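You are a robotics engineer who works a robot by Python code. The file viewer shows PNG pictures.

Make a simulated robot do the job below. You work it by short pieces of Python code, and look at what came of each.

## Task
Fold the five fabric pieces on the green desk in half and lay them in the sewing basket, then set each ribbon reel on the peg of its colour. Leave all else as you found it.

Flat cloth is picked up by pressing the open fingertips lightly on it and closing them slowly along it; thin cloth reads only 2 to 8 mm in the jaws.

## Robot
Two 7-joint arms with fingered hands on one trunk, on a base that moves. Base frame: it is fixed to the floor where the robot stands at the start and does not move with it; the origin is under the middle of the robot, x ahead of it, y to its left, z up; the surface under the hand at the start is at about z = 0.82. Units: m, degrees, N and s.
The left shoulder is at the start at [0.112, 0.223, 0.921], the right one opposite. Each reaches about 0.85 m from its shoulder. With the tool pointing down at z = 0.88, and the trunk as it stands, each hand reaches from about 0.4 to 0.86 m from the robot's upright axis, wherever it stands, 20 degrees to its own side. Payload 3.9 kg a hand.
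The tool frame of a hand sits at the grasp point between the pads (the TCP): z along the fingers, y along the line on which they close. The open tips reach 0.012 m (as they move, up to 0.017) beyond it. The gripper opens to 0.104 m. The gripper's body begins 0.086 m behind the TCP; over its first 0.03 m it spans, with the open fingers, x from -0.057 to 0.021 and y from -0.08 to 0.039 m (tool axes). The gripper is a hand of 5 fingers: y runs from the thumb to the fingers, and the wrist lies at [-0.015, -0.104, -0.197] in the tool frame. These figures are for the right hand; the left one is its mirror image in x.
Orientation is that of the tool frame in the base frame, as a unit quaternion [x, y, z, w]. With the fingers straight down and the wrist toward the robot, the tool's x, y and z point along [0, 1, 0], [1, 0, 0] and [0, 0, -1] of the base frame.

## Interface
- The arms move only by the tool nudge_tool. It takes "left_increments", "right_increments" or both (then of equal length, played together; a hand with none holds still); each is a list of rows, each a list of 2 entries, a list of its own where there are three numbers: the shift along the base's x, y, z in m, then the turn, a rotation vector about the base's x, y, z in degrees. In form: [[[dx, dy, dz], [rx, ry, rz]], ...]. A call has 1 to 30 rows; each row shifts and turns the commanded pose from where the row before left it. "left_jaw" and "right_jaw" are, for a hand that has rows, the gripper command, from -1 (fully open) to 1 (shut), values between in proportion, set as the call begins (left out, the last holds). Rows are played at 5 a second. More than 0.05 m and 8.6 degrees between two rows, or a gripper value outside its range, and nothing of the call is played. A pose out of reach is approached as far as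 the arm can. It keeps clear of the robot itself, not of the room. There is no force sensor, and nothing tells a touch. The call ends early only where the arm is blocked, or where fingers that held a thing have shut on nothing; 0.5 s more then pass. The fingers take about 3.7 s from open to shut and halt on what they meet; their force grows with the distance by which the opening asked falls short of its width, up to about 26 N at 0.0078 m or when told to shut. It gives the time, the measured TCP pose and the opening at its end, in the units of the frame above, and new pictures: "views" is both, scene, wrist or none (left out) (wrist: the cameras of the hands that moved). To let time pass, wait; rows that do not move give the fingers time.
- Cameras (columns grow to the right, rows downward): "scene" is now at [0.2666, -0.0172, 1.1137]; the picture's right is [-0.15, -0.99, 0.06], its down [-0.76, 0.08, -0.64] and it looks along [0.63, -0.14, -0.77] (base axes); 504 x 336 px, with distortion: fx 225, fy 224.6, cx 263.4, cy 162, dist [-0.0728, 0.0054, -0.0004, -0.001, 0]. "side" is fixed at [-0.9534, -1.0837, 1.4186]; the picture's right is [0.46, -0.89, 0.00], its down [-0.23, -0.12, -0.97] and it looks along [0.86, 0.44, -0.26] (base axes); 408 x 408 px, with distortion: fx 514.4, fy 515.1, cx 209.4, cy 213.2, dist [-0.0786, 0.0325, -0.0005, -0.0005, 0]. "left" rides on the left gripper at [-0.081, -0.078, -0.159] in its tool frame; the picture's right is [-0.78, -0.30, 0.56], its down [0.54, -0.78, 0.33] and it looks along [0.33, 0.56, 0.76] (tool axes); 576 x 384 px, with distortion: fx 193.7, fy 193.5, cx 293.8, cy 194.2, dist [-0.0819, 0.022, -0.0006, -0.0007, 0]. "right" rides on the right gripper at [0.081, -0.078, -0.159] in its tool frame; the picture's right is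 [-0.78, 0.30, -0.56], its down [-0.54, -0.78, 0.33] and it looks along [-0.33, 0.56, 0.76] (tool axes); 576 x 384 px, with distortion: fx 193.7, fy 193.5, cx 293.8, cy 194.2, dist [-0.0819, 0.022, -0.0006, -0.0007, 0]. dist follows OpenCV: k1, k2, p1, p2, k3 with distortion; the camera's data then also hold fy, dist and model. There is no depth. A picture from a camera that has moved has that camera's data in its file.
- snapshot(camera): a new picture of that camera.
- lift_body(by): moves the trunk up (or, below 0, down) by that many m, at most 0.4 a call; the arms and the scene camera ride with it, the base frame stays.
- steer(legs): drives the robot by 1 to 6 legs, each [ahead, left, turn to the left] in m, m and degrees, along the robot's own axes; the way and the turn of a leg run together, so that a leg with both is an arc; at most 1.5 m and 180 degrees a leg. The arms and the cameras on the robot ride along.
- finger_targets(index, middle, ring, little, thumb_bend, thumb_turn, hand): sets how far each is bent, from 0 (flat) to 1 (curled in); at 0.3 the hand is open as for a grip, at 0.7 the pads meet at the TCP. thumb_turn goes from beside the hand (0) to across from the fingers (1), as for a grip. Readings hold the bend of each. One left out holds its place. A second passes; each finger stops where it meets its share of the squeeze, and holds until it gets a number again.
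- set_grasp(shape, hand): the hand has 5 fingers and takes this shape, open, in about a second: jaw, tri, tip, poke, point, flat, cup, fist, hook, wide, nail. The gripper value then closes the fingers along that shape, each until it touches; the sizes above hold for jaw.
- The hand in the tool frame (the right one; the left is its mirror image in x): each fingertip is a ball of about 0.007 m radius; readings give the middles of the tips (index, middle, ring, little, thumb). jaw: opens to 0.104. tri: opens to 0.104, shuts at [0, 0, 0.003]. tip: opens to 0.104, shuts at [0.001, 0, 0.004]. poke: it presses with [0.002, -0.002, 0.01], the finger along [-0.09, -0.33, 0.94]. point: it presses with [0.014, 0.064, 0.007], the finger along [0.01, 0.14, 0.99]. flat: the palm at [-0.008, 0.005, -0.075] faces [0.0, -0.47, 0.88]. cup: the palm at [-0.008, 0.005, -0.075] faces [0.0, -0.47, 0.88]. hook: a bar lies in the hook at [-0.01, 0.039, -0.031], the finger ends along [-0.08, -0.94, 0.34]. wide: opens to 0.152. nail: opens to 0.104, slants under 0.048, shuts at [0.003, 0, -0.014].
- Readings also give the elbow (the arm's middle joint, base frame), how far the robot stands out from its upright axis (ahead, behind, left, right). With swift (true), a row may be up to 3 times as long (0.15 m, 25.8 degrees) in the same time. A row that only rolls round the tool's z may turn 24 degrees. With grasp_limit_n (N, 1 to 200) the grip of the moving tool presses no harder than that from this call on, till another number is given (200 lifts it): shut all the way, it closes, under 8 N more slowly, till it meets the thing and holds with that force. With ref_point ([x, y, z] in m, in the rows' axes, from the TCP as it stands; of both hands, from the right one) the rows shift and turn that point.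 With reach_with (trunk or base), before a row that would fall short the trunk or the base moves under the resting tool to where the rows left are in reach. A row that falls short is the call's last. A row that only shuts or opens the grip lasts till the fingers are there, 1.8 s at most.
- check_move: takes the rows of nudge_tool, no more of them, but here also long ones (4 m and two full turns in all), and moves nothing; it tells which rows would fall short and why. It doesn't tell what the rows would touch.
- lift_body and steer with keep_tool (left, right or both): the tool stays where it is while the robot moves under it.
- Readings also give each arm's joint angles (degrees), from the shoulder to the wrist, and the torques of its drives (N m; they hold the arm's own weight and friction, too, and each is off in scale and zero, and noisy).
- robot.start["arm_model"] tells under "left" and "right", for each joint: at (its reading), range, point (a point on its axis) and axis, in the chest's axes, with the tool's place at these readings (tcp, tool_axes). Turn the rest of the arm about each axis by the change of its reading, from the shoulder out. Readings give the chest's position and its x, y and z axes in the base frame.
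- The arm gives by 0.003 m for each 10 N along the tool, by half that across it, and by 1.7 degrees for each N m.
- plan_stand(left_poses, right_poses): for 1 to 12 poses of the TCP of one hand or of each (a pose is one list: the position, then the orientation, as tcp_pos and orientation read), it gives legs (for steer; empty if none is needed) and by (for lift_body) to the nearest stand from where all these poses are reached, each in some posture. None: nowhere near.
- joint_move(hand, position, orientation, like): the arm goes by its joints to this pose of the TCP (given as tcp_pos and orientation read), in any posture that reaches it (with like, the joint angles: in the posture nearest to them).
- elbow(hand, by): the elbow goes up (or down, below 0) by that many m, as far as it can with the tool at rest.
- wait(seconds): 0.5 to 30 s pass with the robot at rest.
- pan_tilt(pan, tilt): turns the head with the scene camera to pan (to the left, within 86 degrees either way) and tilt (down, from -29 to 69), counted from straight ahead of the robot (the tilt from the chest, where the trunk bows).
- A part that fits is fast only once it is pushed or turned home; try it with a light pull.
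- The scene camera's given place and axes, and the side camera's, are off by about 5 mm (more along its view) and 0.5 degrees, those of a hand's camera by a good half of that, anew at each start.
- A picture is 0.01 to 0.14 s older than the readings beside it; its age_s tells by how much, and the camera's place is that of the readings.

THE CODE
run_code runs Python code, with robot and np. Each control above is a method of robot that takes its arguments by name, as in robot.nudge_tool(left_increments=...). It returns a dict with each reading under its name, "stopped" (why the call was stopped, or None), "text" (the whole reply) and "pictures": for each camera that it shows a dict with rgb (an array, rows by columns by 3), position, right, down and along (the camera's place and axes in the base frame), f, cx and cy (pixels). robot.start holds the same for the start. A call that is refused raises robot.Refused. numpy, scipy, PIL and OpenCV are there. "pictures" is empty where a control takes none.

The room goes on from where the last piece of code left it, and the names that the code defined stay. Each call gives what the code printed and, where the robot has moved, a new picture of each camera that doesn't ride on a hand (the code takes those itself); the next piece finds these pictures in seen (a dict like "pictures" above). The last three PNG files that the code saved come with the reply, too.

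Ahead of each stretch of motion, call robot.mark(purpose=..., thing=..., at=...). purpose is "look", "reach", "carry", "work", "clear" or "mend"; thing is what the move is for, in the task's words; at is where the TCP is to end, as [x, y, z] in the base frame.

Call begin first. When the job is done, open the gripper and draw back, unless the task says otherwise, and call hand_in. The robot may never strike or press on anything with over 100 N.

Request:
begin()

```text
The code runs in /workdir/runs/start0.
time_s: 0.0
left_tcp_pos: [0.6045, 0.018, 1.0381]
left_orientation: [0.707, 0.708, -0.001, -0.001]
left_width: 0.1037
left_shape: jaw
left_bend: [0.3, 0.3, 0.3, 0.3, 0.3, 0.97]
left_fingertips: [[-0.006, 0.0578, 0.0025], [0.0108, 0.0584, 0.0042], [0.0281, 0.0599, -0.0004], [0.0429, 0.057, -0.0192], [-0.0001, -0.0594, 0.0018]]
left_joint angles: [144.1, 13.2, -79.5, 72.0, 83.3, -97.8, 58.1]
left_joint torques: [13.19, 0.78, 6.74, -1.54, -0.76, 0.16, -0.16]
left_elbow: [0.381, 0.279, 1.1]
right_tcp_pos: [0.3707, -0.4546, 1.0286]
right_orientation: [0.707, 0.707, 0.0, -0.001]
right_width: 0.1037
right_shape: jaw
right_bend: [0.3, 0.3, 0.3, 0.3, 0.3, 0.97]
right_fingertips: [[0.0055, 0.0581, 0.0036], [-0.0111, 0.0597, 0.0044], [-0.028, 0.059, 0.0002], [-0.0435, 0.0565, -0.0183], [0.0003, -0.0594, 0.0021]]
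right_joint angles: [62.7, 121.5, -3.3, 103.7, 121.0, -84.7, 9.9]
right_joint torques: [0.73, 7.44, 5.96, -3.14, -0.03, 0.9, -0.08]
right_elbow: [0.013, -0.503, 1.061]
trunk travel left (down, up): [-0.068, 0.323]
robot x, y, heading: [0.0012, -0.0011, -0.1]
stands out: [0.68, 0.45, 0.35, 0.58]
chest position: [0.0762, -0.0017, 0.9342]
chest axes: [[0.9324, 0.0007, -0.3614], [0.0, 1.0, 0.0018], [0.3614, -0.0017, 0.9324]]
head pan, tilt: [-9.3, 29.2]
at 0 s; pictures: scene, side
```

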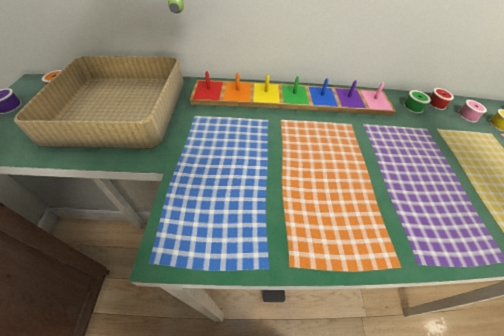

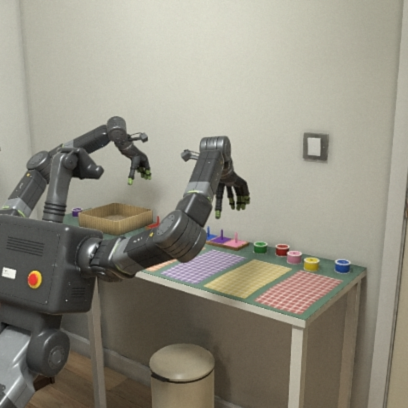

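```python
import json, cv2
from PIL import Image
print(robot.start.keys())
for k,v in robot.start.items():
    if k not in ('pictures','text'): print(k, v)
print({k:{kk:vv for kk,vv in v.items() if kk!='rgb'} for k,v in robot.start['pictures'].items()})
def save(p,name,s=3,crop=None):
    im=p['rgb'] if isinstance(p,dict) else p
    if crop is not None: im=im[crop[1]:crop[3],crop[0]:crop[2]]
    im=cv2.resize(np.ascontiguousarray(im),None,fx=s,fy=s,interpolation=cv2.INTER_CUBIC)
    Image.fromarray(im).save(name)
r=robot.snapshot(camera='left'); print(r.keys()); L0=r['pictures']['left']
R0=robot.snapshot(camera='right')['pictures']['right']
S0=robot.snapshot(camera='scene')['pictures']['scene']
save(L0,'l.png',2); save(R0,'r.png',2); save(S0,'s.png',3)
print({k:v for k,v in L0.items() if k!='rgb'})
print([m for m in dir(robot) if not m.startswith('_')])
```

```text
dict_keys(['stopped', 'text', 'time_s', 'left_tcp_pos', 'left_orientation', 'left_width', 'left_shape', 'left_bend', 'left_fingertips', 'left_joint angles', 'left_joint torques', 'left_elbow', 'right_tcp_pos', 'right_orientation', 'right_width', 'right_shape', 'right_bend', 'right_fingertips', 'right_joint angles', 'right_joint torques', 'right_elbow', 'trunk travel left (down, up)', 'robot x, y, heading', 'stands out', 'chest position', 'chest axes', 'head pan, tilt', 'pictures', 'arm_model'])
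stopped None
time_s 0.0
left_tcp_pos [0.6045, 0.018, 1.0381]
left_orientation [0.707, 0.708, -0.001, -0.001]
left_width 0.1037
left_shape jaw
left_bend [0.3, 0.3, 0.3, 0.3, 0.3, 0.97]
left_fingertips [[-0.006, 0.0578, 0.0025], [0.0108, 0.0584, 0.0042], [0.0281, 0.0599, -0.0004], [0.0429, 0.057, -0.0192], [-0.0001, -0.0594, 0.0018]]
left_joint angles [144.1, 13.2, -79.5, 72.0, 83.3, -97.8, 58.1]
left_joint torques [13.19, 0.78, 6.74, -1.54, -0.76, 0.16, -0.16]
left_elbow [0.381, 0.279, 1.1]
right_tcp_pos [0.3707, -0.4546, 1.0286]
right_orientation [0.707, 0.707, 0.0, -0.001]
right_width 0.1037
right_shape jaw
right_bend [0.3, 0.3, 0.3, 0.3, 0.3, 0.97]
right_fingertips [[0.0055, 0.0581, 0.0036], [-0.0111, 0.0597, 0.0044], [-0.028, 0.059, 0.0002], [-0.0435, 0.0565, -0.0183], [0.0003, -0.0594, 0.0021]]
right_joint angles [62.7, 121.5, -3.3, 103.7, 121.0, -84.7, 9.9]
right_joint torques [0.73, 7.44, 5.96, -3.14, -0.03, 0.9, -0.08]
right_elbow [0.013, -0.503, 1.061]
trunk travel left (down, up) [-0.068, 0.323]
robot x, y, heading [0.0012, -0.0011, -0.1]
stands out [0.68, 0.45, 0.35, 0.58]
chest position [0.0762, -0.0017, 0.9342]
chest axes [[0.9324, 0.0007, -0.3614], [0.0, 1.0, 0.0018], [0.3614, -0.0017, 0.9324]]
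head pan, tilt [-9.3, 29.2]
arm_model {'left': {'at': [144.09, 13.24, -79.51, 72.02, 83.3, -97.79, 58.09], 'range': [[-66.0, 170.0], [-23.0, 147.0], [-147.0, 147.0], [2.0, 144.0], [-164.0, 164.0], [-115.0, 115.0], [-172.0, 172.0]], 'point': [[0.0379, 0.1552, -0.0002], [0.038, 0.2247, -0.0003], [0.0939, 0.2473, 0.0773], [0.2242, 0.2809, 0.2641], [0.2506, 0.21, 0.3276], [0.2835, 0.0375, 0.4346], [0.3302, 0.0374, 0.4056]], 'axis': [[-0.0007, -1.0, 0.0017], [-0.8112, 0.0015, 0.5848], [-0.5694, -0.23, -0.7892], [0.8219, -0.1787, -0.5409], [-0.1599, 0.839, -0.5202], [-0.4472, -0.5313, -0.7195], [-0.8502, 0.0028, 0.5264]], 'slides': [False, False, False, False, False, False, False], 'tcp': [0.4523, 0.0218, 0.2886], 'tool_axes': [[0.0007, 1.0, -0.0043], [0.9321, 0.0009, 0.3622], [0.3622, -0.0042, -0.9321]]}, 'right': {'at': [62.72, 121.48, -3.28, 103.65, 121.01, -84.71, 9.93], 'range': [[-66.0, 170.0], [-23.0, 147.0], [-147.0, 147.0], [2.0, 144.0], [-164.0, 164.0], [-115.0, 115.0], [-172.0, 172.0]], 'point': [[0.0377, -0.1519, 0.0003], [0.0377, -0.2214, 0.0005], [-0.008, -0.3051, 0.024], [-0.1047, -0.5011, 0.0963], [-0.0538, -0.501, 0.181], [0.0685, -0.4654, 0.3425], [0.1152, -0.4655, 0.3135]], 'axis': [[-0.0007, -1.0, 0.0017], [-0.4564, -0.0012, -0.8898], [-0.4652, -0.8521, 0.2398], [-0.7311, 0.5225, 0.4387], [0.5948, 0.1732, 0.785], [0.0902, -0.9847, 0.149], [0.8502, -0.0018, -0.5264]], 'slides': [False, False, False, False, False, False, False], 'tcp': [0.2373, -0.4509, 0.1964], 'tool_axes': [[0.0007, 1.0, -0.0023], [0.9321, 0.0002, 0.3622], [0.3622, -0.0024, -0.9321]]}}
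{'scene': {'position': array([ 0.2666, -0.0172,  1.1137]), 'right': array([-0.15  , -0.9871,  0.0563]), 'down': array([-0.7648,  0.0797, -0.6393]), 'along': array([ 0.6266, -0.139 , -0.7669]), 'f': 225.0, 'cx': 263.4, 'cy': 162.0, 'fy': 224.6, 'dist': array([-0.0728,  0.0054, -0.0004, -0.001 ,  0.    ]), 'model': 'radial', 'age_s': 0.117}, 'right': {'position': array([ 0.2929, -0.3737,  1.1883]), 'right': array([ 0.2963, -0.7779,  0.5541]), 'down': array([-0.7771, -0.5337, -0.3337]), 'along': array([ 0.5553, -0.3316, -0.7626]), 'f': 193.7, 'cx': 293.8, 'cy': 194.2, 'fy': 193.5, 'dist': array([-0.0819,  0.022 , -0.0006, -0.0007,  0.    ]), 'model': 'radial', 'age_s': 0.092}, 'left': {'position': array([ 0.527 , -0.0638,  1.1968]), 'right': array([-0.2957, -0.7754, -0.5579]), 'down': array([-0.7772,  0.5349, -0.3315]), 'along': array([ 0.5554,  0.3356, -0.7609]), 'f': 193.7, 'cx': 293.8, 'cy': 194.2, 'fy': 193.5, 'dist': array([-0.0819,  0.022 , -0.0006, -0.0007,  0.    ]), 'model': 'radial', 'age_s': 0.101}, 'side': {'position': array([-0.9534, -1.0837,  1.4186]), 'right': array([ 0.4586, -0.8886,  0.    ]), 'down': array([-0.2306, -0.119 , -0.9657]), 'along': array([ 0.8582,  0.4429, -0.2595]), 'f': 514.4, 'cx': 209.4, 'cy': 213.2, 'fy': 515.1, 'dist': array([-0.0786,  0.0325, -0.0005, -0.0005,  0.    ]), 'model': 'radial', 'age_s': 0.102}}
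dict_keys(['stopped', 'text', 'taken', 'pictures'])
{'position': array([ 0.527 , -0.0638,  1.1968]), 'right': array([-0.2957, -0.7754, -0.5579]), 'down': array([-0.7772,  0.5349, -0.3315]), 'along': array([ 0.5554,  0.3356, -0.7609]), 'f': 193.7, 'cx': 293.8, 'cy': 194.2, 'fy': 193.5, 'dist': array([-0.0819,  0.022 , -0.0006, -0.0007,  0.    ]), 'model': 'radial', 'age_s': 0.101}
['Refused', 'start']
at 0 s; pictures: l.png, r.png, s.png
```

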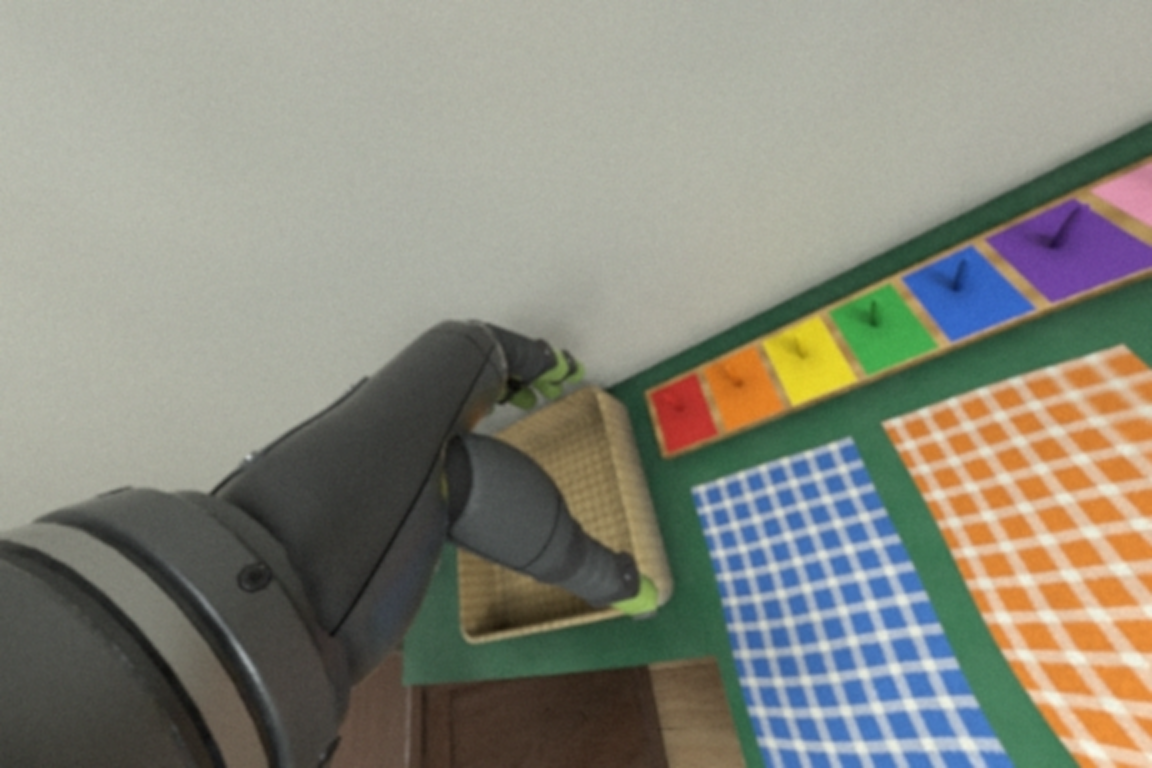

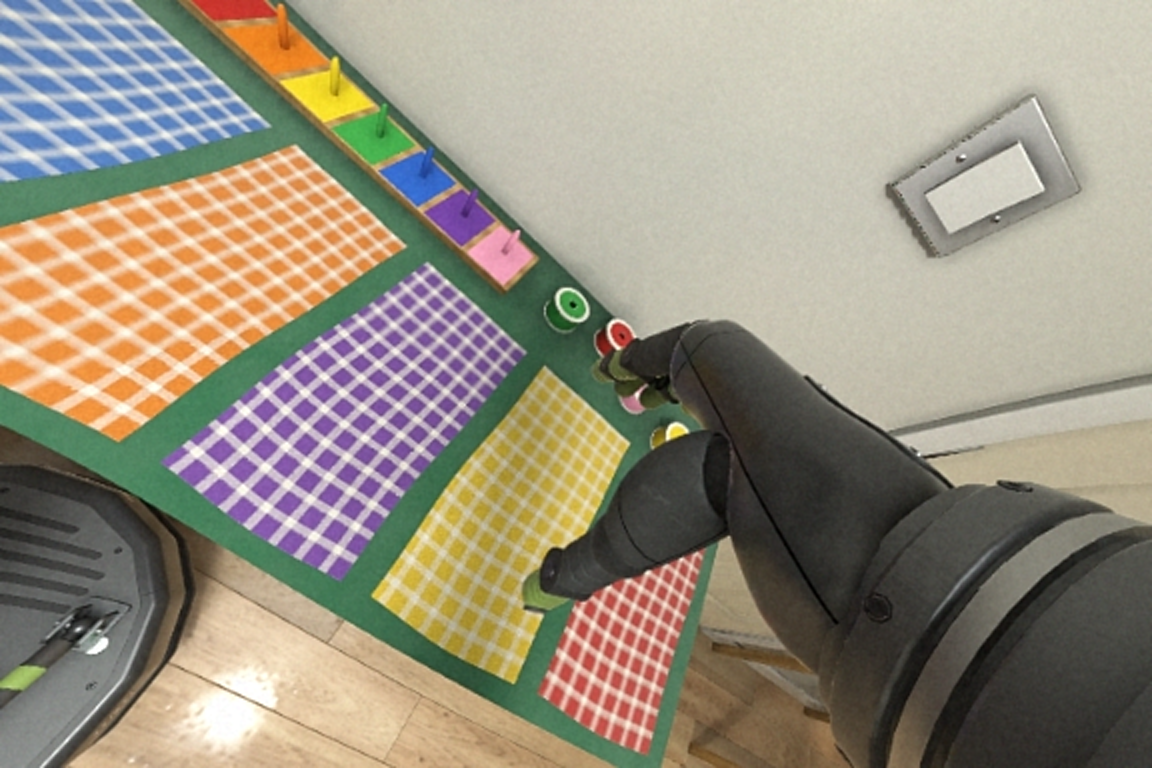

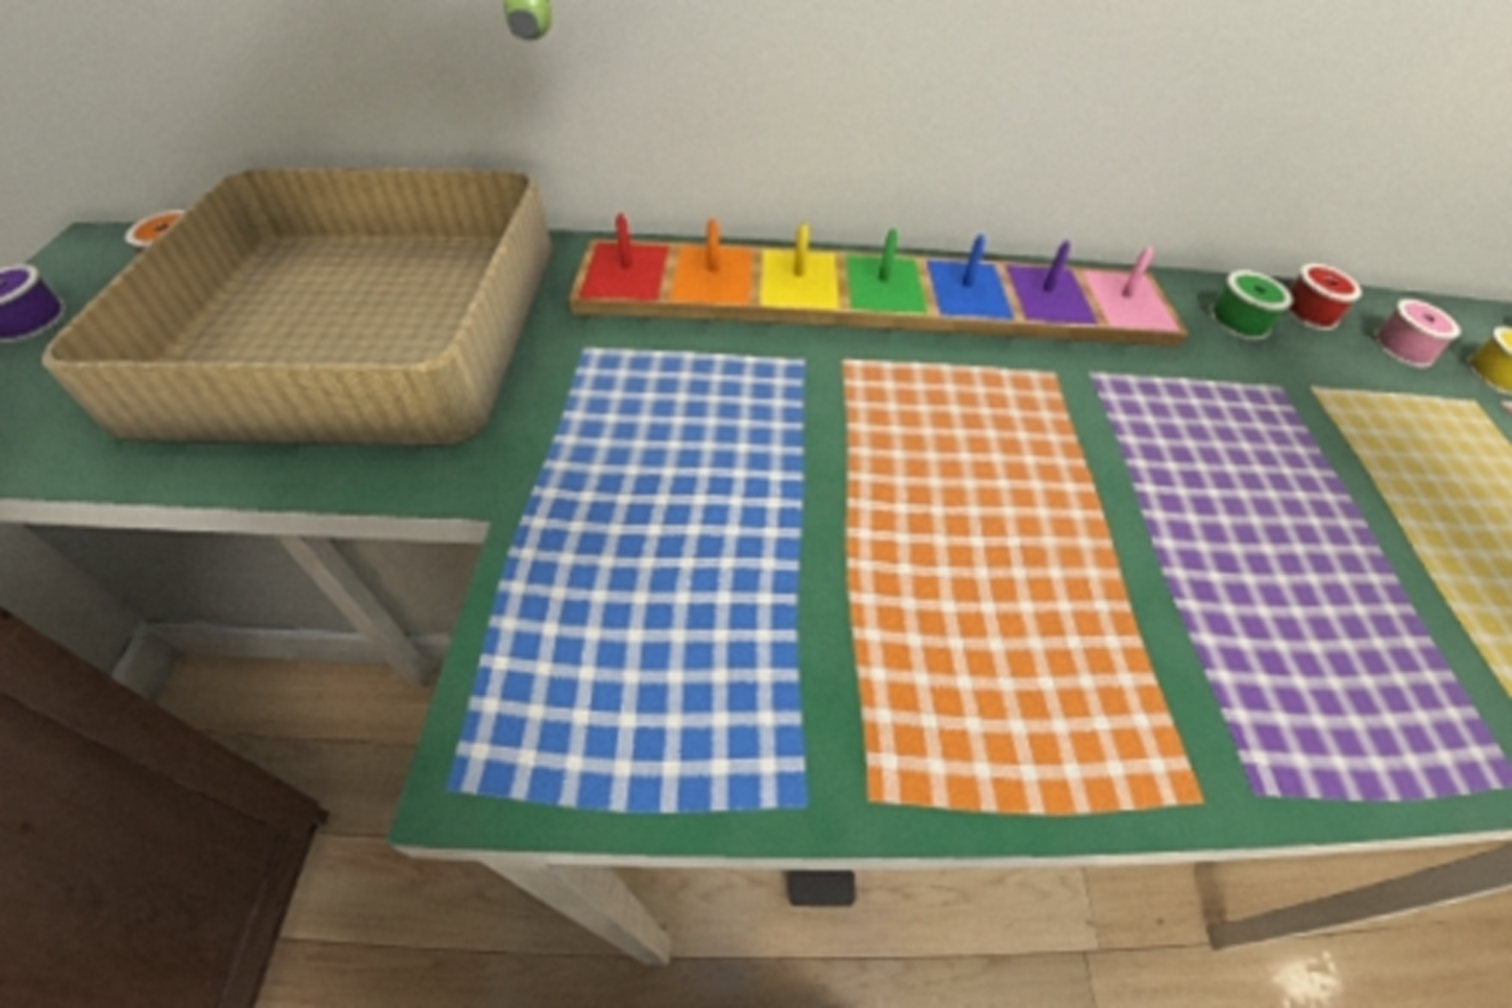

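```python
from scipy.spatial.transform import Rotation as Rot
def KD(p):
    return np.array([[p['f'],0,p['cx']],[0,p.get('fy',p['f']),p['cy']],[0,0,1.]]), np.array(p['dist'],float)
def ray(p,u,v):
    K,D=KD(p)
    n=cv2.undistortPointsIter(np.array([[[u,v]]],float),K,D,None,None,(cv2.TERM_CRITERIA_COUNT|cv2.TERM_CRITERIA_EPS,100,1e-9))[0,0]
    d=n[0]*np.array(p['right'])+n[1]*np.array(p['down'])+np.array(p['along'])
    return np.array(p['position']),d/np.linalg.norm(d)
def onz(p,u,v,z):
    o,d=ray(p,u,v); return o+d*(z-o[2])/d[2]
def proj(p,X):
    X=np.asarray(X,float); sh=X.shape[:-1]; X=X.reshape(-1,3)-np.array(p['position'])
    x=X@np.array(p['right']);y=X@np.array(p['down']);z=X@np.array(p['along'])
    z=np.where(z<1e-3,np.nan,z);x=x/z;y=y/z
    k1,k2,p1,p2,k3=p['dist'];r2=x*x+y*y
    r2=np.where(r2>5,np.nan,r2)
    k=1+k1*r2+k2*r2**2+k3*r2**3
    xd=x*k+2*p1*x*y+p2*(r2+2*x*x); yd=y*k+p1*(r2+2*y*y)+2*p2*x*y
    return np.stack([p['f']*xd+p['cx'],p.get('fy',p['f'])*yd+p['cy']],-1).reshape(*sh,2)
def tri(obs):
    A=np.zeros((3,3));b=np.zeros(3);rs=[]
    for p,u,v in obs:
        o,d=ray(p,u,v);M=np.eye(3)-np.outer(d,d);A+=M;b+=M@o;rs.append((o,M))
    X=np.linalg.solve(A,b);return X,[round(float(np.linalg.norm(M@(X-o))),4) for o,M in rs]
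def ortho(p,z,x0,x1,y0,y1,res=0.001,grid=0.05,name=None):
    xs=np.arange(x1,x0,-res);ys=np.arange(y1,y0,-res)
    X,Y=np.meshgrid(xs,ys,indexing='ij');uv=proj(p,np.stack([X,Y,np.full_like(X,z)],-1))
    uv=np.nan_to_num(uv,nan=-10).astype(np.float32)
    im=cv2.remap(np.ascontiguousarray(p['rgb']),uv[...,0],uv[...,1],cv2.INTER_CUBIC)
    if grid:
        ov=im.copy()
        for gx in np.arange(np.ceil(x0/grid)*grid,x1,grid):
            r=int(round((x1-gx)/res));cv2.line(ov,(0,r),(im.shape[1],r),(0,0,0),1)
        for gy in np.arange(np.ceil(y0/grid)*grid,y1,grid):
            c=int(round((y1-gy)/res));cv2.line(ov,(c,0),(c,im.shape[0]),(0,0,0),1)
        im=cv2.addWeighted(im,.6,ov,.4,0)
        for gx in np.arange(np.ceil(x0/grid)*grid,x1,grid):
            r=int(round((x1-gx)/res));cv2.putText(im,'%.2f'%gx,(2,r-2),0,.4,(255,255,255),1)
        for gy in np.arange(np.ceil(y0/grid)*grid,y1,grid):
            c=int(round((y1-gy)/res));cv2.putText(im,'%.2f'%gy,(c+1,12),0,.38,(255,255,255),1)
    if name: Image.fromarray(im).save(name)
    return im
np.set_printoptions(precision=4,suppress=True)
def P(s,u,v): return ((u+.5)/s-.5,(v+.5)/s-.5)
for nm,o in {
 'or far L':[(S0,*P(3,843,360)),(R0,*P(2,296,145)),(L0,*P(2,884,423))],
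 'or far R':[(S0,*P(3,1057,373)),(R0,*P(2,407,246)),(L0,*P(2,1124,346))],
 'bl far R':[(S0,*P(3,805,360)),(R0,*P(2,271,126)),(L0,*P(2,851,437))],
 'bl far L':[(S0,*P(3,584,348)),(L0,*P(2,692,487))],
 'or near R':[(S0,*P(3,1204,803)),(R0,*P(2,119,441))],
 'pu near L':[(S0,*P(3,1254,795)),(R0,*P(2,163,464))],
 'pu far L':[(S0,*P(3,1090,373)),(R0,*P(2,428,262))],
 'pu far R':[(S0,*P(3,1283,386)),(R0,*P(2,527,352))],
 'ye far L':[(S0,*P(3,1311,387)),(R0,*P(2,546,366))],
 'peg or top':[(S0,*P(3,712,220)),(R0,*P(2,281,6))],
 'peg gr top':[(S0,*P(3,892,230)),(R0,*P(2,385,105)),(L0,*P(2,873,302))],
 'peg bl top':[(S0,*P(3,980,236)),(R0,*P(2,430,149)),(L0,*P(2,963,262))],
 'peg pk top':[(S0,*P(3,1149,248)),(R0,*P(2,518,231))],
 'peg bl base':[(S0,*P(3,971,284)),(R0,*P(2,424,174)),(L0,*P(2,956,288))],
 'green reel':[(S0,*P(3,1261,289)),(R0,*P(2,572,305))],
 'basket fr':[(S0,*P(3,527,175)),(L0,*P(2,597,388))],
 'basket nl':[(S0,*P(3,48,358)),(L0,*P(2,466,640))],
}.items(): print(nm,*tri(o))
ortho(S0,.82,.2,.85,-.8,.65,name='o1.png');ortho(R0,.82,.2,.85,-1.1,.35,name='o2.png')
save(robot.start['pictures']['side'],'sd.png',4,(40,160,400,408))
```

```text
or far L [ 0.6049 -0.129   0.8238] [0.009, 0.003, 0.0068]
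or far R [ 0.5797 -0.2723  0.8247] [0.0075, 0.0031, 0.0052]
bl far R [ 0.6066 -0.1026  0.8238] [0.0084, 0.0028, 0.0062]
bl far L [0.6299 0.0411 0.8272] [0.0075, 0.0075]
or near R [ 0.3082 -0.2263  0.8159] [0.0021, 0.0021]
pu near L [ 0.3065 -0.2539  0.8139] [0.0029, 0.0029]
pu far L [ 0.5885 -0.2986  0.8149] [0.0034, 0.0034]
pu far R [ 0.5619 -0.4449  0.8169] [0.0038, 0.0038]
ye far L [ 0.5629 -0.474   0.8135] [0.0037, 0.0037]
peg or top [ 0.7079 -0.0431  0.8698] [0.0035, 0.0035]
peg gr top [ 0.6783 -0.1717  0.8754] [0.0082, 0.0034, 0.0056]
peg bl top [ 0.6675 -0.2327  0.8758] [0.0082, 0.0038, 0.0053]
peg pk top [ 0.6599 -0.3585  0.8696] [0.004, 0.004]
peg bl base [ 0.6673 -0.2348  0.8389] [0.0067, 0.0028, 0.005]
green reel [ 0.6413 -0.4616  0.8451] [0.0042, 0.0042]
basket fr [0.7503 0.0743 0.8865] [0.0102, 0.0102]
basket nl [0.5758 0.3113 0.8873] [0.0052, 0.0052]
at 0 s; pictures: o1.png, o2.png, sd.png
```

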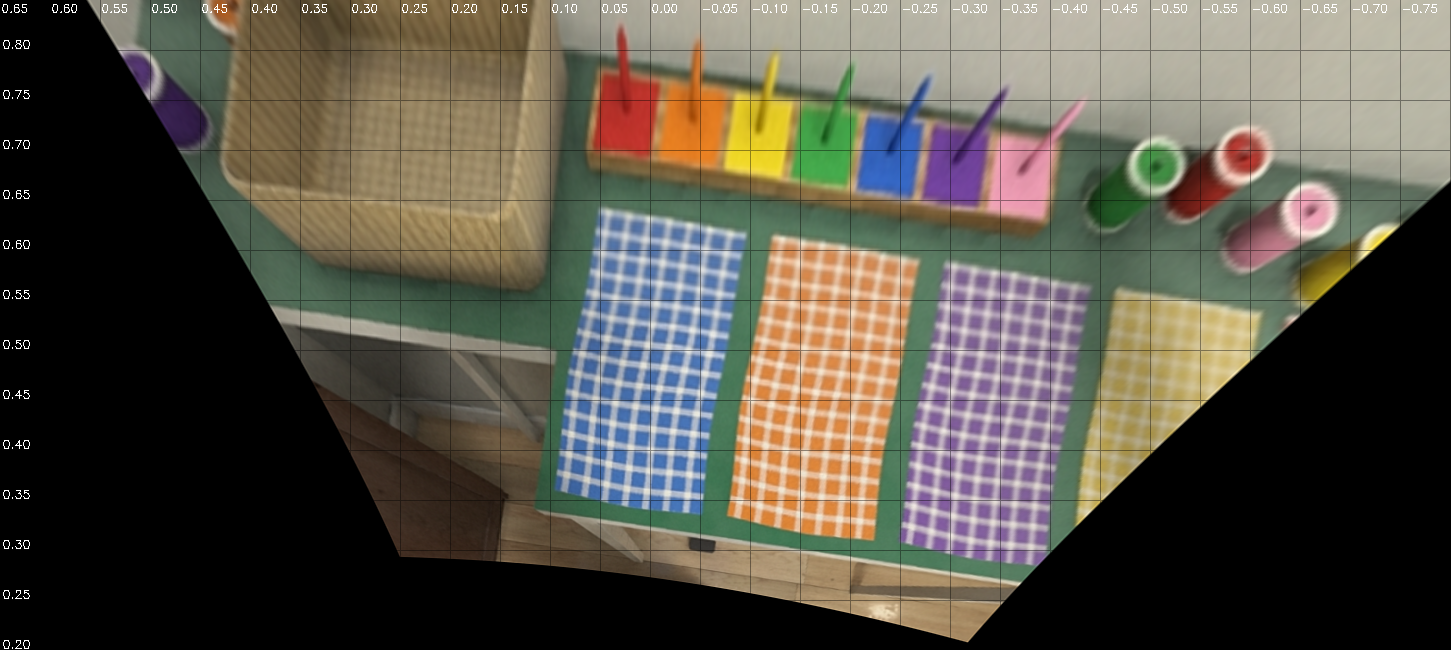

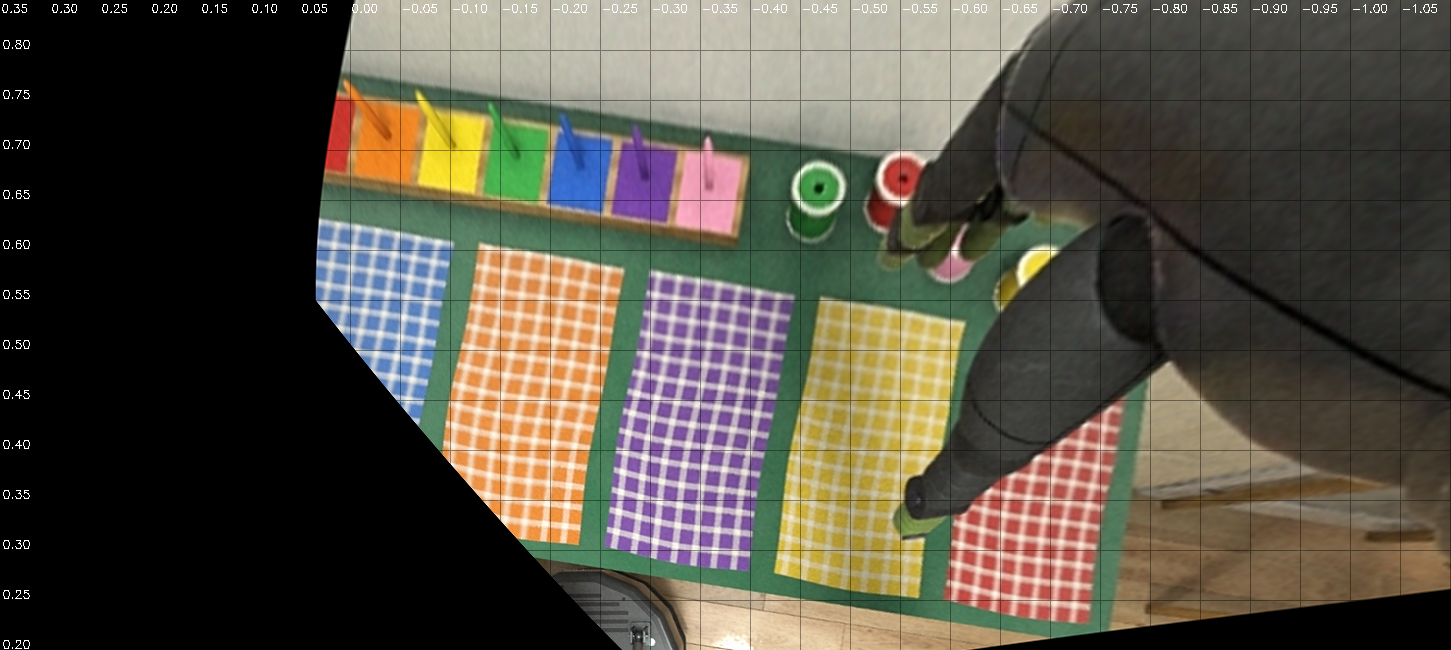

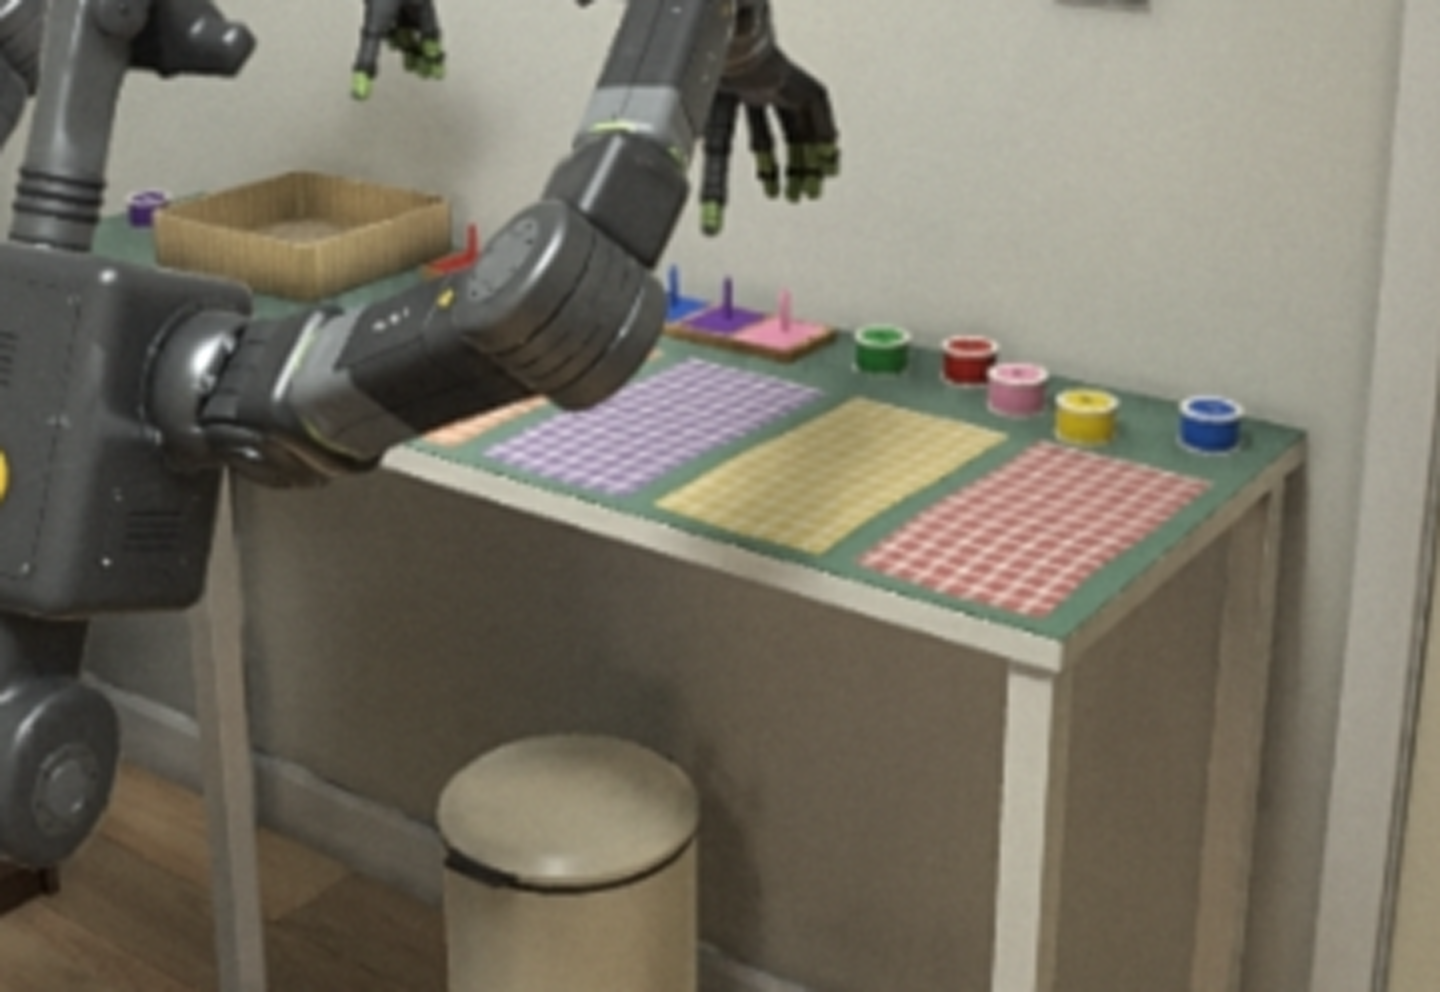

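```python
SD0=robot.start['pictures']['side']
robot.mark(purpose='look',thing='sewing basket and ribbon reels',at=[0.6045,0.018,1.0381])
r=robot.pan_tilt(pan=40,tilt=25); S1=r['pictures']['scene']; save(S1,'s1.png',3)
r=robot.pan_tilt(pan=-50,tilt=30); S2=r['pictures']['scene']; save(S2,'s2.png',3)
print(r['text'])
print(S1['position'],S2['position'])
```

```text
time_s: 3.6
left_tcp_pos: [0.6048, 0.0181, 1.0379]
left_orientation: [0.707, 0.708, -0.001, -0.001]
left_width: 0.1037
left_shape: jaw
left_bend: [0.3, 0.3, 0.3, 0.3, 0.3, 0.97]
left_fingertips: [[-0.006, 0.0578, 0.0025], [0.0108, 0.0584, 0.0042], [0.0281, 0.0599, -0.0004], [0.0429, 0.057, -0.0192], [-0.0001, -0.0594, 0.0018]]
left_joint angles: [144.1, 13.2, -79.5, 71.9, 83.3, -97.8, 58.0]
left_joint torques: [13.25, 0.87, 6.77, -1.56, -0.74, 0.14, -0.18]
left_elbow: [0.381, 0.279, 1.1]
right_tcp_pos: [0.3709, -0.4547, 1.0286]
right_orientation: [0.707, 0.707, 0.0, -0.001]
right_width: 0.1037
right_shape: jaw
right_bend: [0.3, 0.3, 0.3, 0.3, 0.3, 0.97]
right_fingertips: [[0.0055, 0.0581, 0.0036], [-0.0111, 0.0597, 0.0044], [-0.028, 0.059, 0.0002], [-0.0435, 0.0565, -0.0183], [0.0003, -0.0594, 0.0021]]
right_joint angles: [62.6, 121.5, -3.2, 103.5, 121.1, -84.7, 9.9]
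right_joint torques: [0.5, 7.64, 5.55, -3.12, -0.01, 0.86, 0.01]
right_elbow: [0.014, -0.503, 1.061]
trunk travel left (down, up): [-0.068, 0.323]
robot x, y, heading: [0.0012, -0.0011, -0.1]
stands out: [0.68, 0.45, 0.35, 0.58]
chest position: [0.0762, -0.0017, 0.9343]
chest axes: [[0.9324, 0.0007, -0.3613], [0.0, 1.0, 0.0019], [0.3613, -0.0017, 0.9324]]
head pan, tilt: [-49.9, 30.0]
[0.2508 0.0593 1.1276] [ 0.2359 -0.0737  1.1242]
at 4 s; pictures: scene, side, s1.png, s2.png
```

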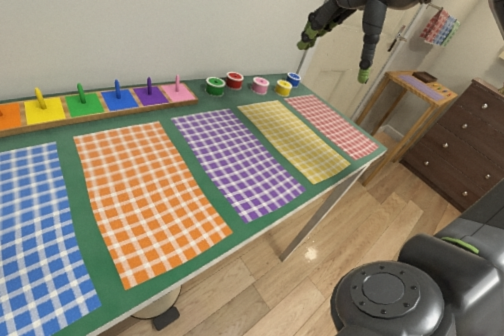

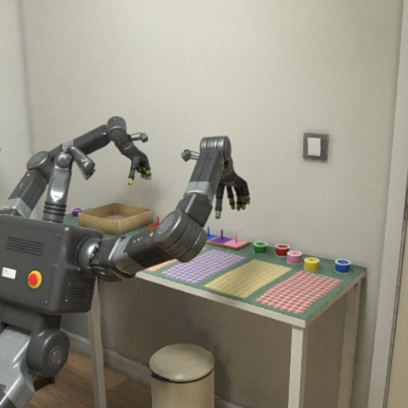

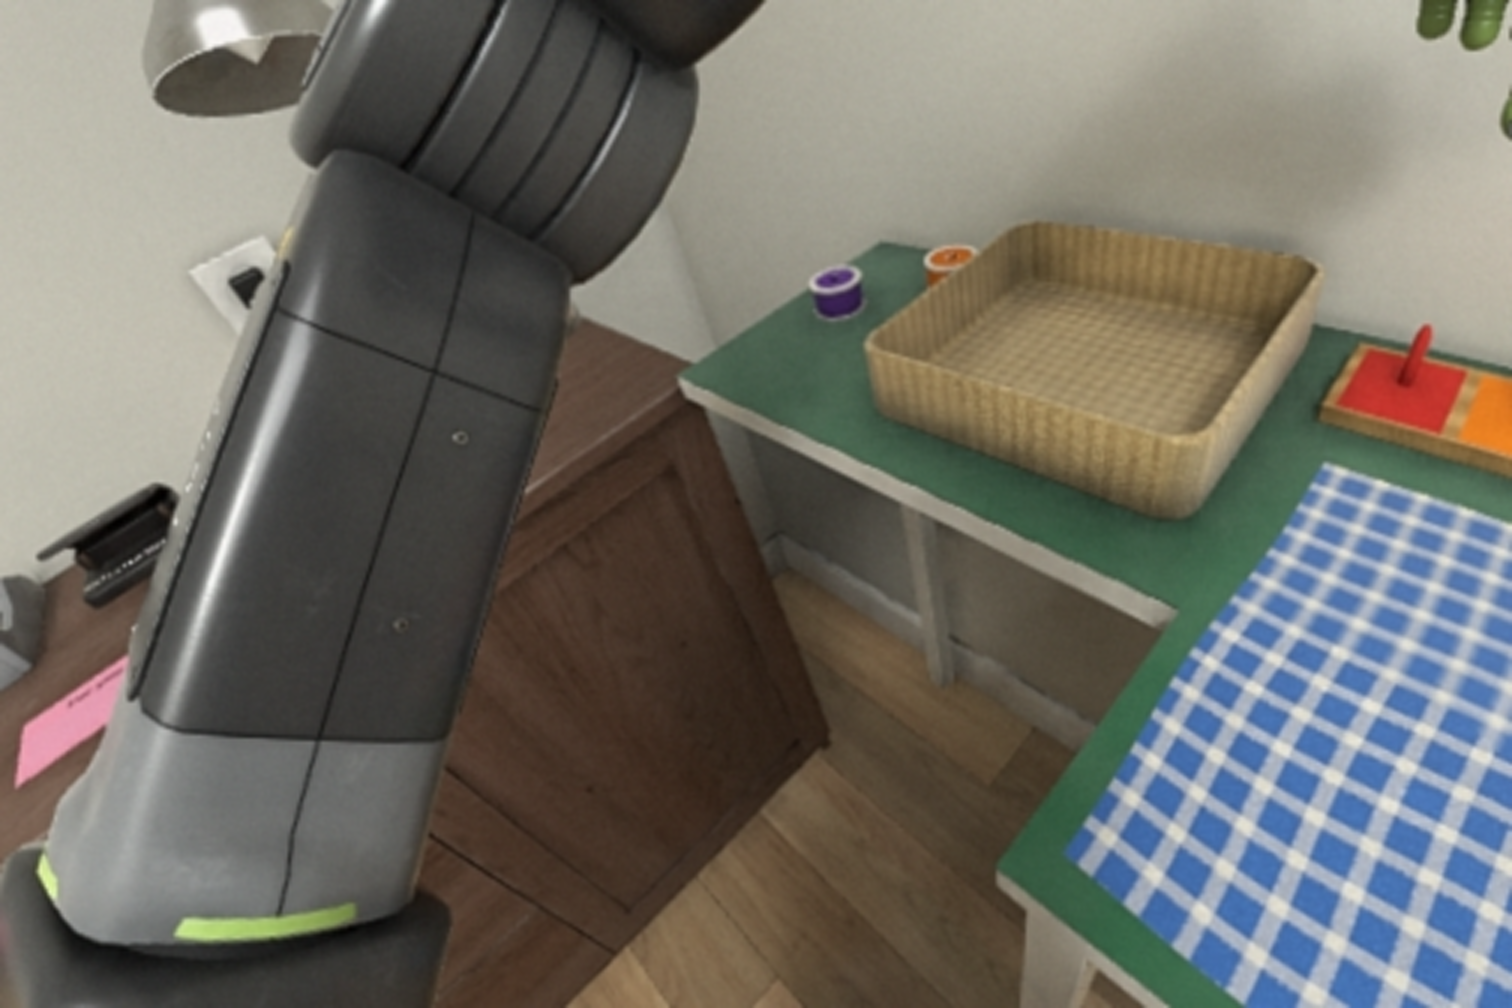

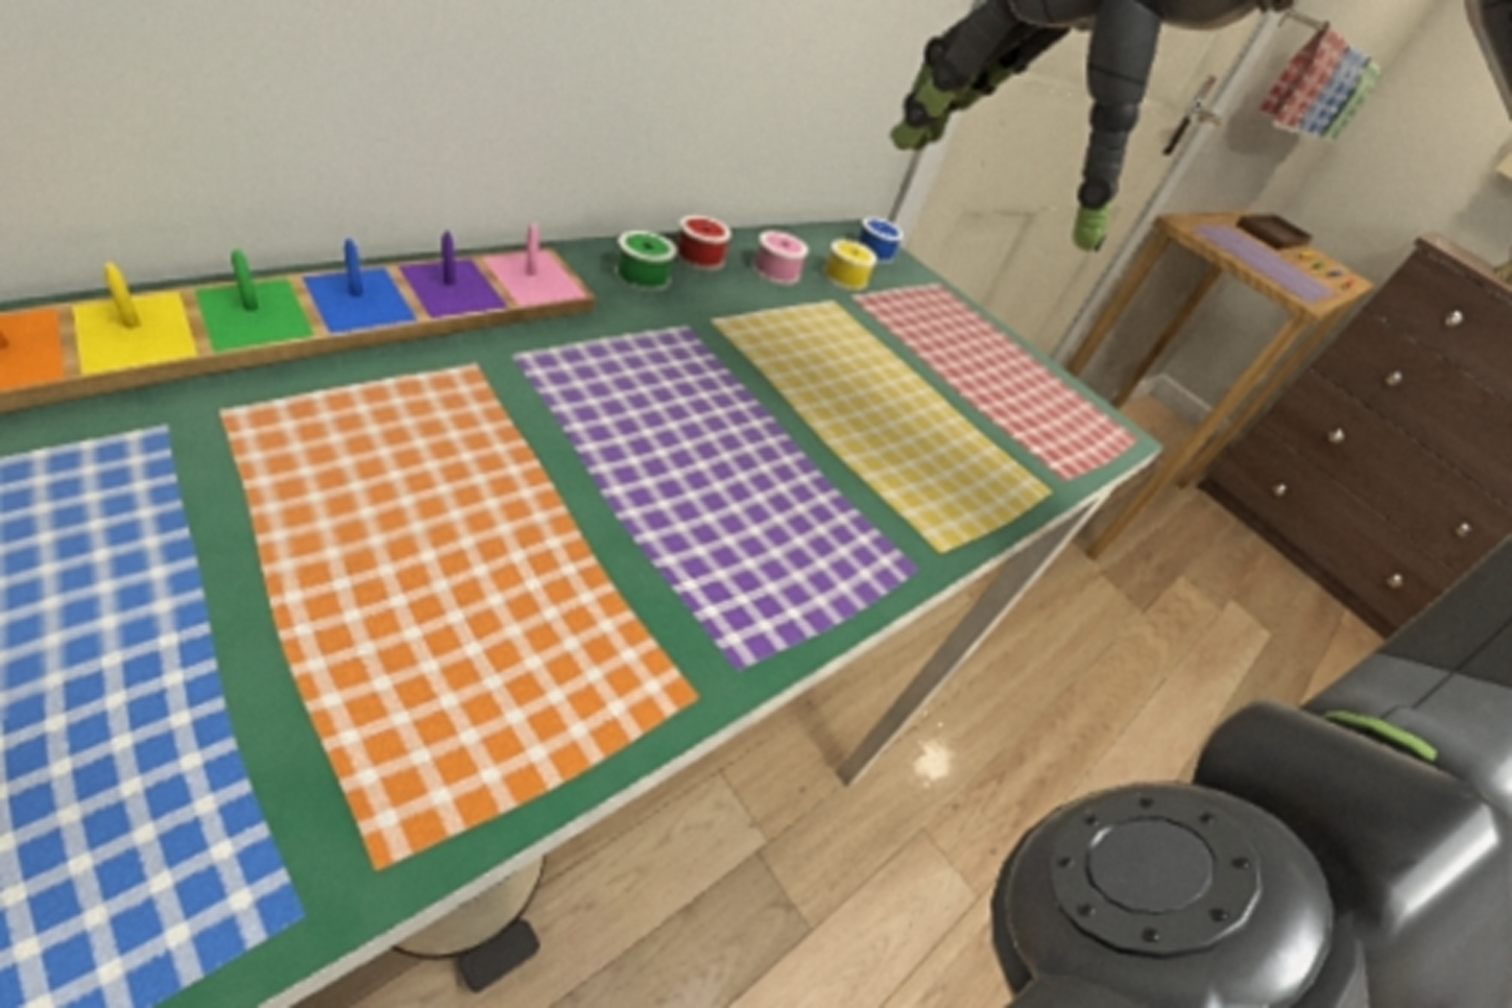

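```python
from scipy.optimize import least_squares
for p,n in [(S0,'scene'),(S1,'scene'),(S2,'scene'),(L0,'left'),(R0,'right'),(SD0,'side')]: p['cam']=n
CAL={n:np.zeros(6) for n in ['scene','left','right','side']}
def cor(p,cal=None):
    c=(cal or CAL)[p['cam']]
    M=np.stack([p['right'],p['down'],p['along']],1); M=Rot.from_matrix(M).as_matrix()
    M2=M@Rot.from_rotvec(c[3:]).as_matrix()
    q=dict(p);q['position']=np.array(p['position'])+M@c[:3];q['right'],q['down'],q['along']=M2.T
    return q
s0=lambda u,v:(S0,*P(3,u,v)); s1=lambda u,v:(S1,*P(3,u,v)); s2=lambda u,v:(S2,*P(3,u,v))
l0=lambda u,v:(L0,*P(2,u,v)); r0=lambda u,v:(R0,*P(2,u,v))
sd=lambda u,v:(SD0,P(4,u,v)[0]+40,P(4,u,v)[1]+160)
OBS={
 'c or fL':[s0(843,360),r0(296,145),l0(884,423),s2(220,409)],
 'c or fR':[s0(1057,373),r0(407,246),l0(1124,346),s2(478,364)],
 'c or nR':[s0(1204,803),r0(119,441),s2(698,698)],
 'c or nL':[s0(869,801),s2(378,871)],
 'c bl fR':[s0(805,360),r0(271,126),l0(851,437),s2(168,425)],
 'c bl fL':[s0(584,348),l0(692,487),s1(1325,463)],
 'c bl nL':[s0(447,791),s1(1065,855)],
 'c bl nR':[s0(807,806),s2(304,915)],
 'c pu nL':[s0(1254,795),r0(163,464),s2(738,671),sd(484,455)],
 'c pu nR':[r0(340,581),s2(918,569),sd(622,494)],
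 'c pu fL':[s0(1090,373),r0(428,262),s2(512,356)],
 'c pu fR':[s0(1283,386),r0(527,352),s2(690,326),sd(826,392)],
 'c ye fL':[s0(1311,387),r0(546,366),s2(711,320),sd(860,398)],
 'c ye fR':[s0(1477,401),r0(630,442),s2(834,301),sd(1008,436)],
 'c ye nL':[r0(372,596),s2(944,552),sd(657,502)],
 'c ye nR':[r0(515,684),s2(1052,492),sd(818,553)],
 'c re nL':[r0(538,692),s2(1067,480),sd(859,563)],
 'c re nR':[r0(648,754),s2(1137,441),sd(1043,618)],
 'c re fL':[s2(853,297),sd(1043,443)],
 'c re fR':[s2(939,284),sd(1215,484)],
 'd nL':[s0(390,846),s1(997,868)],
 'd nR':[s2(1160,447),sd(1062,643)],
 'd in':[s0(490,521),s1(1177,610),l0(718,657)],
 'd LL':[s1(679,377),l0(404,684)],
 'd fLL':[s1(880,242),s0(75,223)],
 'peg re':[s0(622,215),s1(1427,327)],
 'peg or':[s0(712,220),r0(281,6)],
 'peg ye':[s0(803,226),r0(335,59),s2(111,265)],
 'peg gr':[s0(892,230),r0(385,105),l0(873,302),s2(238,251)],
 'peg bl':[s0(980,236),r0(430,149),l0(963,262),s2(350,240)],
 'peg pu':[s0(1066,242),r0(474,192),s2(447,232),sd(728,279)],
 'peg pk':[s0(1149,248),r0(518,231),s2(533,226),sd(786,291)],
 'reel gr':[s0(1261,289),r0(572,305),s2(648,243),sd(882,334)],
 'reel re':[s0(1331,280),r0(619,335),s2(706,228),sd(971,345)],
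 'reel pk':[s0(1430,318),s2(784,242),sd(1018,372)],
 'reel ye':[s2(853,251),sd(1086,400)],
 'reel bl':[s2(883,227),sd(1211,407)],
 'reel or':[s0(161,228),s1(953,257)],
 'reel pu':[s0(3,284),s1(835,277),sd(148,197)],
 'b fr':[s0(527,175),l0(597,388),s1(1319,262)],
 'b nl':[s0(48,358),l0(466,640),s1(868,344)],
 'b nr':[s0(440,364),s1(1190,438)],
 'b fl':[s0(240,173),s1(1022,226)],
}
def tipw(rd,h,i): return np.array(rd[h+'_tcp_pos'])+Rot.from_quat(rd[h+'_orientation']).apply(rd[h+'_fingertips'][i])
for nm,p,h in [('S0',S0,'left'),('S1',S1,'left'),('S2',S2,'right'),('L0',L0,'left'),('R0',R0,'right'),('SD',SD0,'right'),('SD',SD0,'left')]:
    s={'S':3,'L':2,'R':2}[nm[0]]
    uv=proj(p,[tipw(robot.start,h,i) for i in range(5)])
    print(nm,h,((uv+.5)*s-.5).round().tolist() if nm!='SD' else ((uv-[40,160]+.5)*4-.5).round().tolist())
names=list(OBS);X0=np.array([tri(OBS[n])[0] for n in names]);cams=list(CAL)
sig={'scene':[.004,.004,.007]+[np.radians(.5)]*3,'side':[.004,.004,.007]+[np.radians(.5)]*3,'left':[.0025,.0025,.004]+[np.radians(.3)]*3,'right':[.0025,.0025,.004]+[np.radians(.3)]*3}
def res(x):
    cal={c:x[6*i:6*i+6] for i,c in enumerate(cams)};zt=x[24];X=x[25:].reshape(-1,3);o=[];cc={}
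    for n,Xi in zip(names,X):
        for p,u,v in OBS[n]:
            if id(p) not in cc: cc[id(p)]=cor(p,cal)
            o+=list((proj(cc[id(p)],Xi)-[u,v])/0.5)
        if n[0]=='c': o.append((Xi[2]-zt-.002)/.001)
        if n[0]=='d': o.append((Xi[2]-zt)/.001)
    for c in cams:o+=list(cal[c]/sig[c])
    return np.array(o)
sol=least_squares(res,np.r_[np.zeros(24),.82,X0.ravel()],loss='soft_l1',x_scale=.01)
x=sol.x;print('rms',np.sqrt(np.mean(sol.fun**2)),'zt',x[24], 'sd',np.sqrt(np.diag(np.linalg.inv(sol.jac.T@sol.jac))[24]))
for i,c in enumerate(cams): CAL[c]=x[6*i:6*i+6].copy();print(c,CAL[c][:3],np.degrees(CAL[c][3:]))
PT=dict(zip(names,x[25:].reshape(-1,3)))
for n in names:print(n,PT[n])
```

```text
S0 left [[595.0, -39.0], [560.0, -35.0], [521.0, -47.0], [478.0, -93.0], [563.0, 33.0]]
S1 left [[1543.0, 46.0], [1492.0, 50.0], [1447.0, 37.0], [1417.0, -9.0], [1544.0, 135.0]]
S2 right [[925.0, 150.0], [936.0, 150.0], [953.0, 142.0], [982.0, 113.0], [1106.0, 247.0]]
L0 left [[573.0, 370.0], [553.0, 386.0], [526.0, 397.0], [487.0, 404.0], [637.0, 585.0]]
R0 right [[603.0, 370.0], [624.0, 384.0], [648.0, 397.0], [688.0, 405.0], [537.0, 584.0]]
SD right [[771.0, 196.0], [792.0, 199.0], [812.0, 196.0], [830.0, 176.0], [708.0, 231.0]]
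SD left [[436.0, 75.0], [422.0, 76.0], [408.0, 69.0], [393.0, 49.0], [359.0, 96.0]]
rms 0.610257275712874 zt 0.819249266141913 sd 0.0027707076609460443
scene [0.0086 0.002  0.0051] [-0.0746  0.3338  0.0964]
left [-0.0023 -0.0003  0.0016] [ 0.3107 -0.1609 -0.2174]
right [-0.0004 -0.001   0.0024] [0.0479 0.1407 0.0347]
side [-0.0004 -0.001   0.0009] [-0.1257 -0.0712 -0.0774]
c or fL [ 0.607  -0.1327  0.8216]
c or fR [ 0.581  -0.2763  0.8221]
c or nR [ 0.3083 -0.2299  0.8209]
c or nL [ 0.3324 -0.0864  0.8211]
c bl fR [ 0.6085 -0.1065  0.8213]
c bl fL [0.6349 0.0369 0.8207]
c bl nL [0.3585 0.0821 0.8214]
c bl nR [ 0.3345 -0.0607  0.8213]
c pu nL [ 0.3067 -0.2567  0.8193]
c pu nR [ 0.2824 -0.3981  0.8218]
c pu fL [ 0.5809 -0.3017  0.821 ]
c pu fR [ 0.5549 -0.4447  0.8222]
c ye fL [ 0.5555 -0.4722  0.8207]
c ye fR [ 0.5291 -0.6127  0.8219]
c ye nL [ 0.2804 -0.4254  0.8219]
c ye nR [ 0.2557 -0.5674  0.8215]
c re nL [ 0.2548 -0.5947  0.8209]
c re nR [ 0.2307 -0.7361  0.821 ]
c re fL [ 0.5267 -0.6412  0.8214]
c re fR [ 0.5048 -0.7829  0.8212]
d nL [0.3404 0.1025 0.8192]
d nR [ 0.2102 -0.7554  0.8186]
d in [0.4961 0.0803 0.8197]
d LL [0.5687 0.5219 0.819 ]
d fLL [0.8552 0.4801 0.8191]
peg re [0.7105 0.0068 0.8726]
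peg or [ 0.6979 -0.0536  0.874 ]
peg ye [ 0.6872 -0.1154  0.8742]
peg gr [ 0.6802 -0.1759  0.8732]
peg bl [ 0.6694 -0.2369  0.8736]
peg pu [ 0.6589 -0.2986  0.8741]
peg pk [ 0.6505 -0.3606  0.8742]
reel gr [ 0.6321 -0.4603  0.8519]
reel re [ 0.6423 -0.537   0.8512]
reel pk [ 0.5936 -0.5965  0.8521]
reel ye [ 0.5583 -0.6651  0.8513]
reel bl [ 0.5854 -0.7585  0.8519]
reel or [0.7577 0.3384 0.8585]
reel pu [0.7274 0.4492 0.843 ]
b fr [0.7579 0.0705 0.8814]
b nl [0.5803 0.3083 0.8824]
b nr [0.5617 0.0997 0.8742]
b fl [0.8175 0.3004 0.8659]
at 4 s; pictures: none, as the robot has not moved
```

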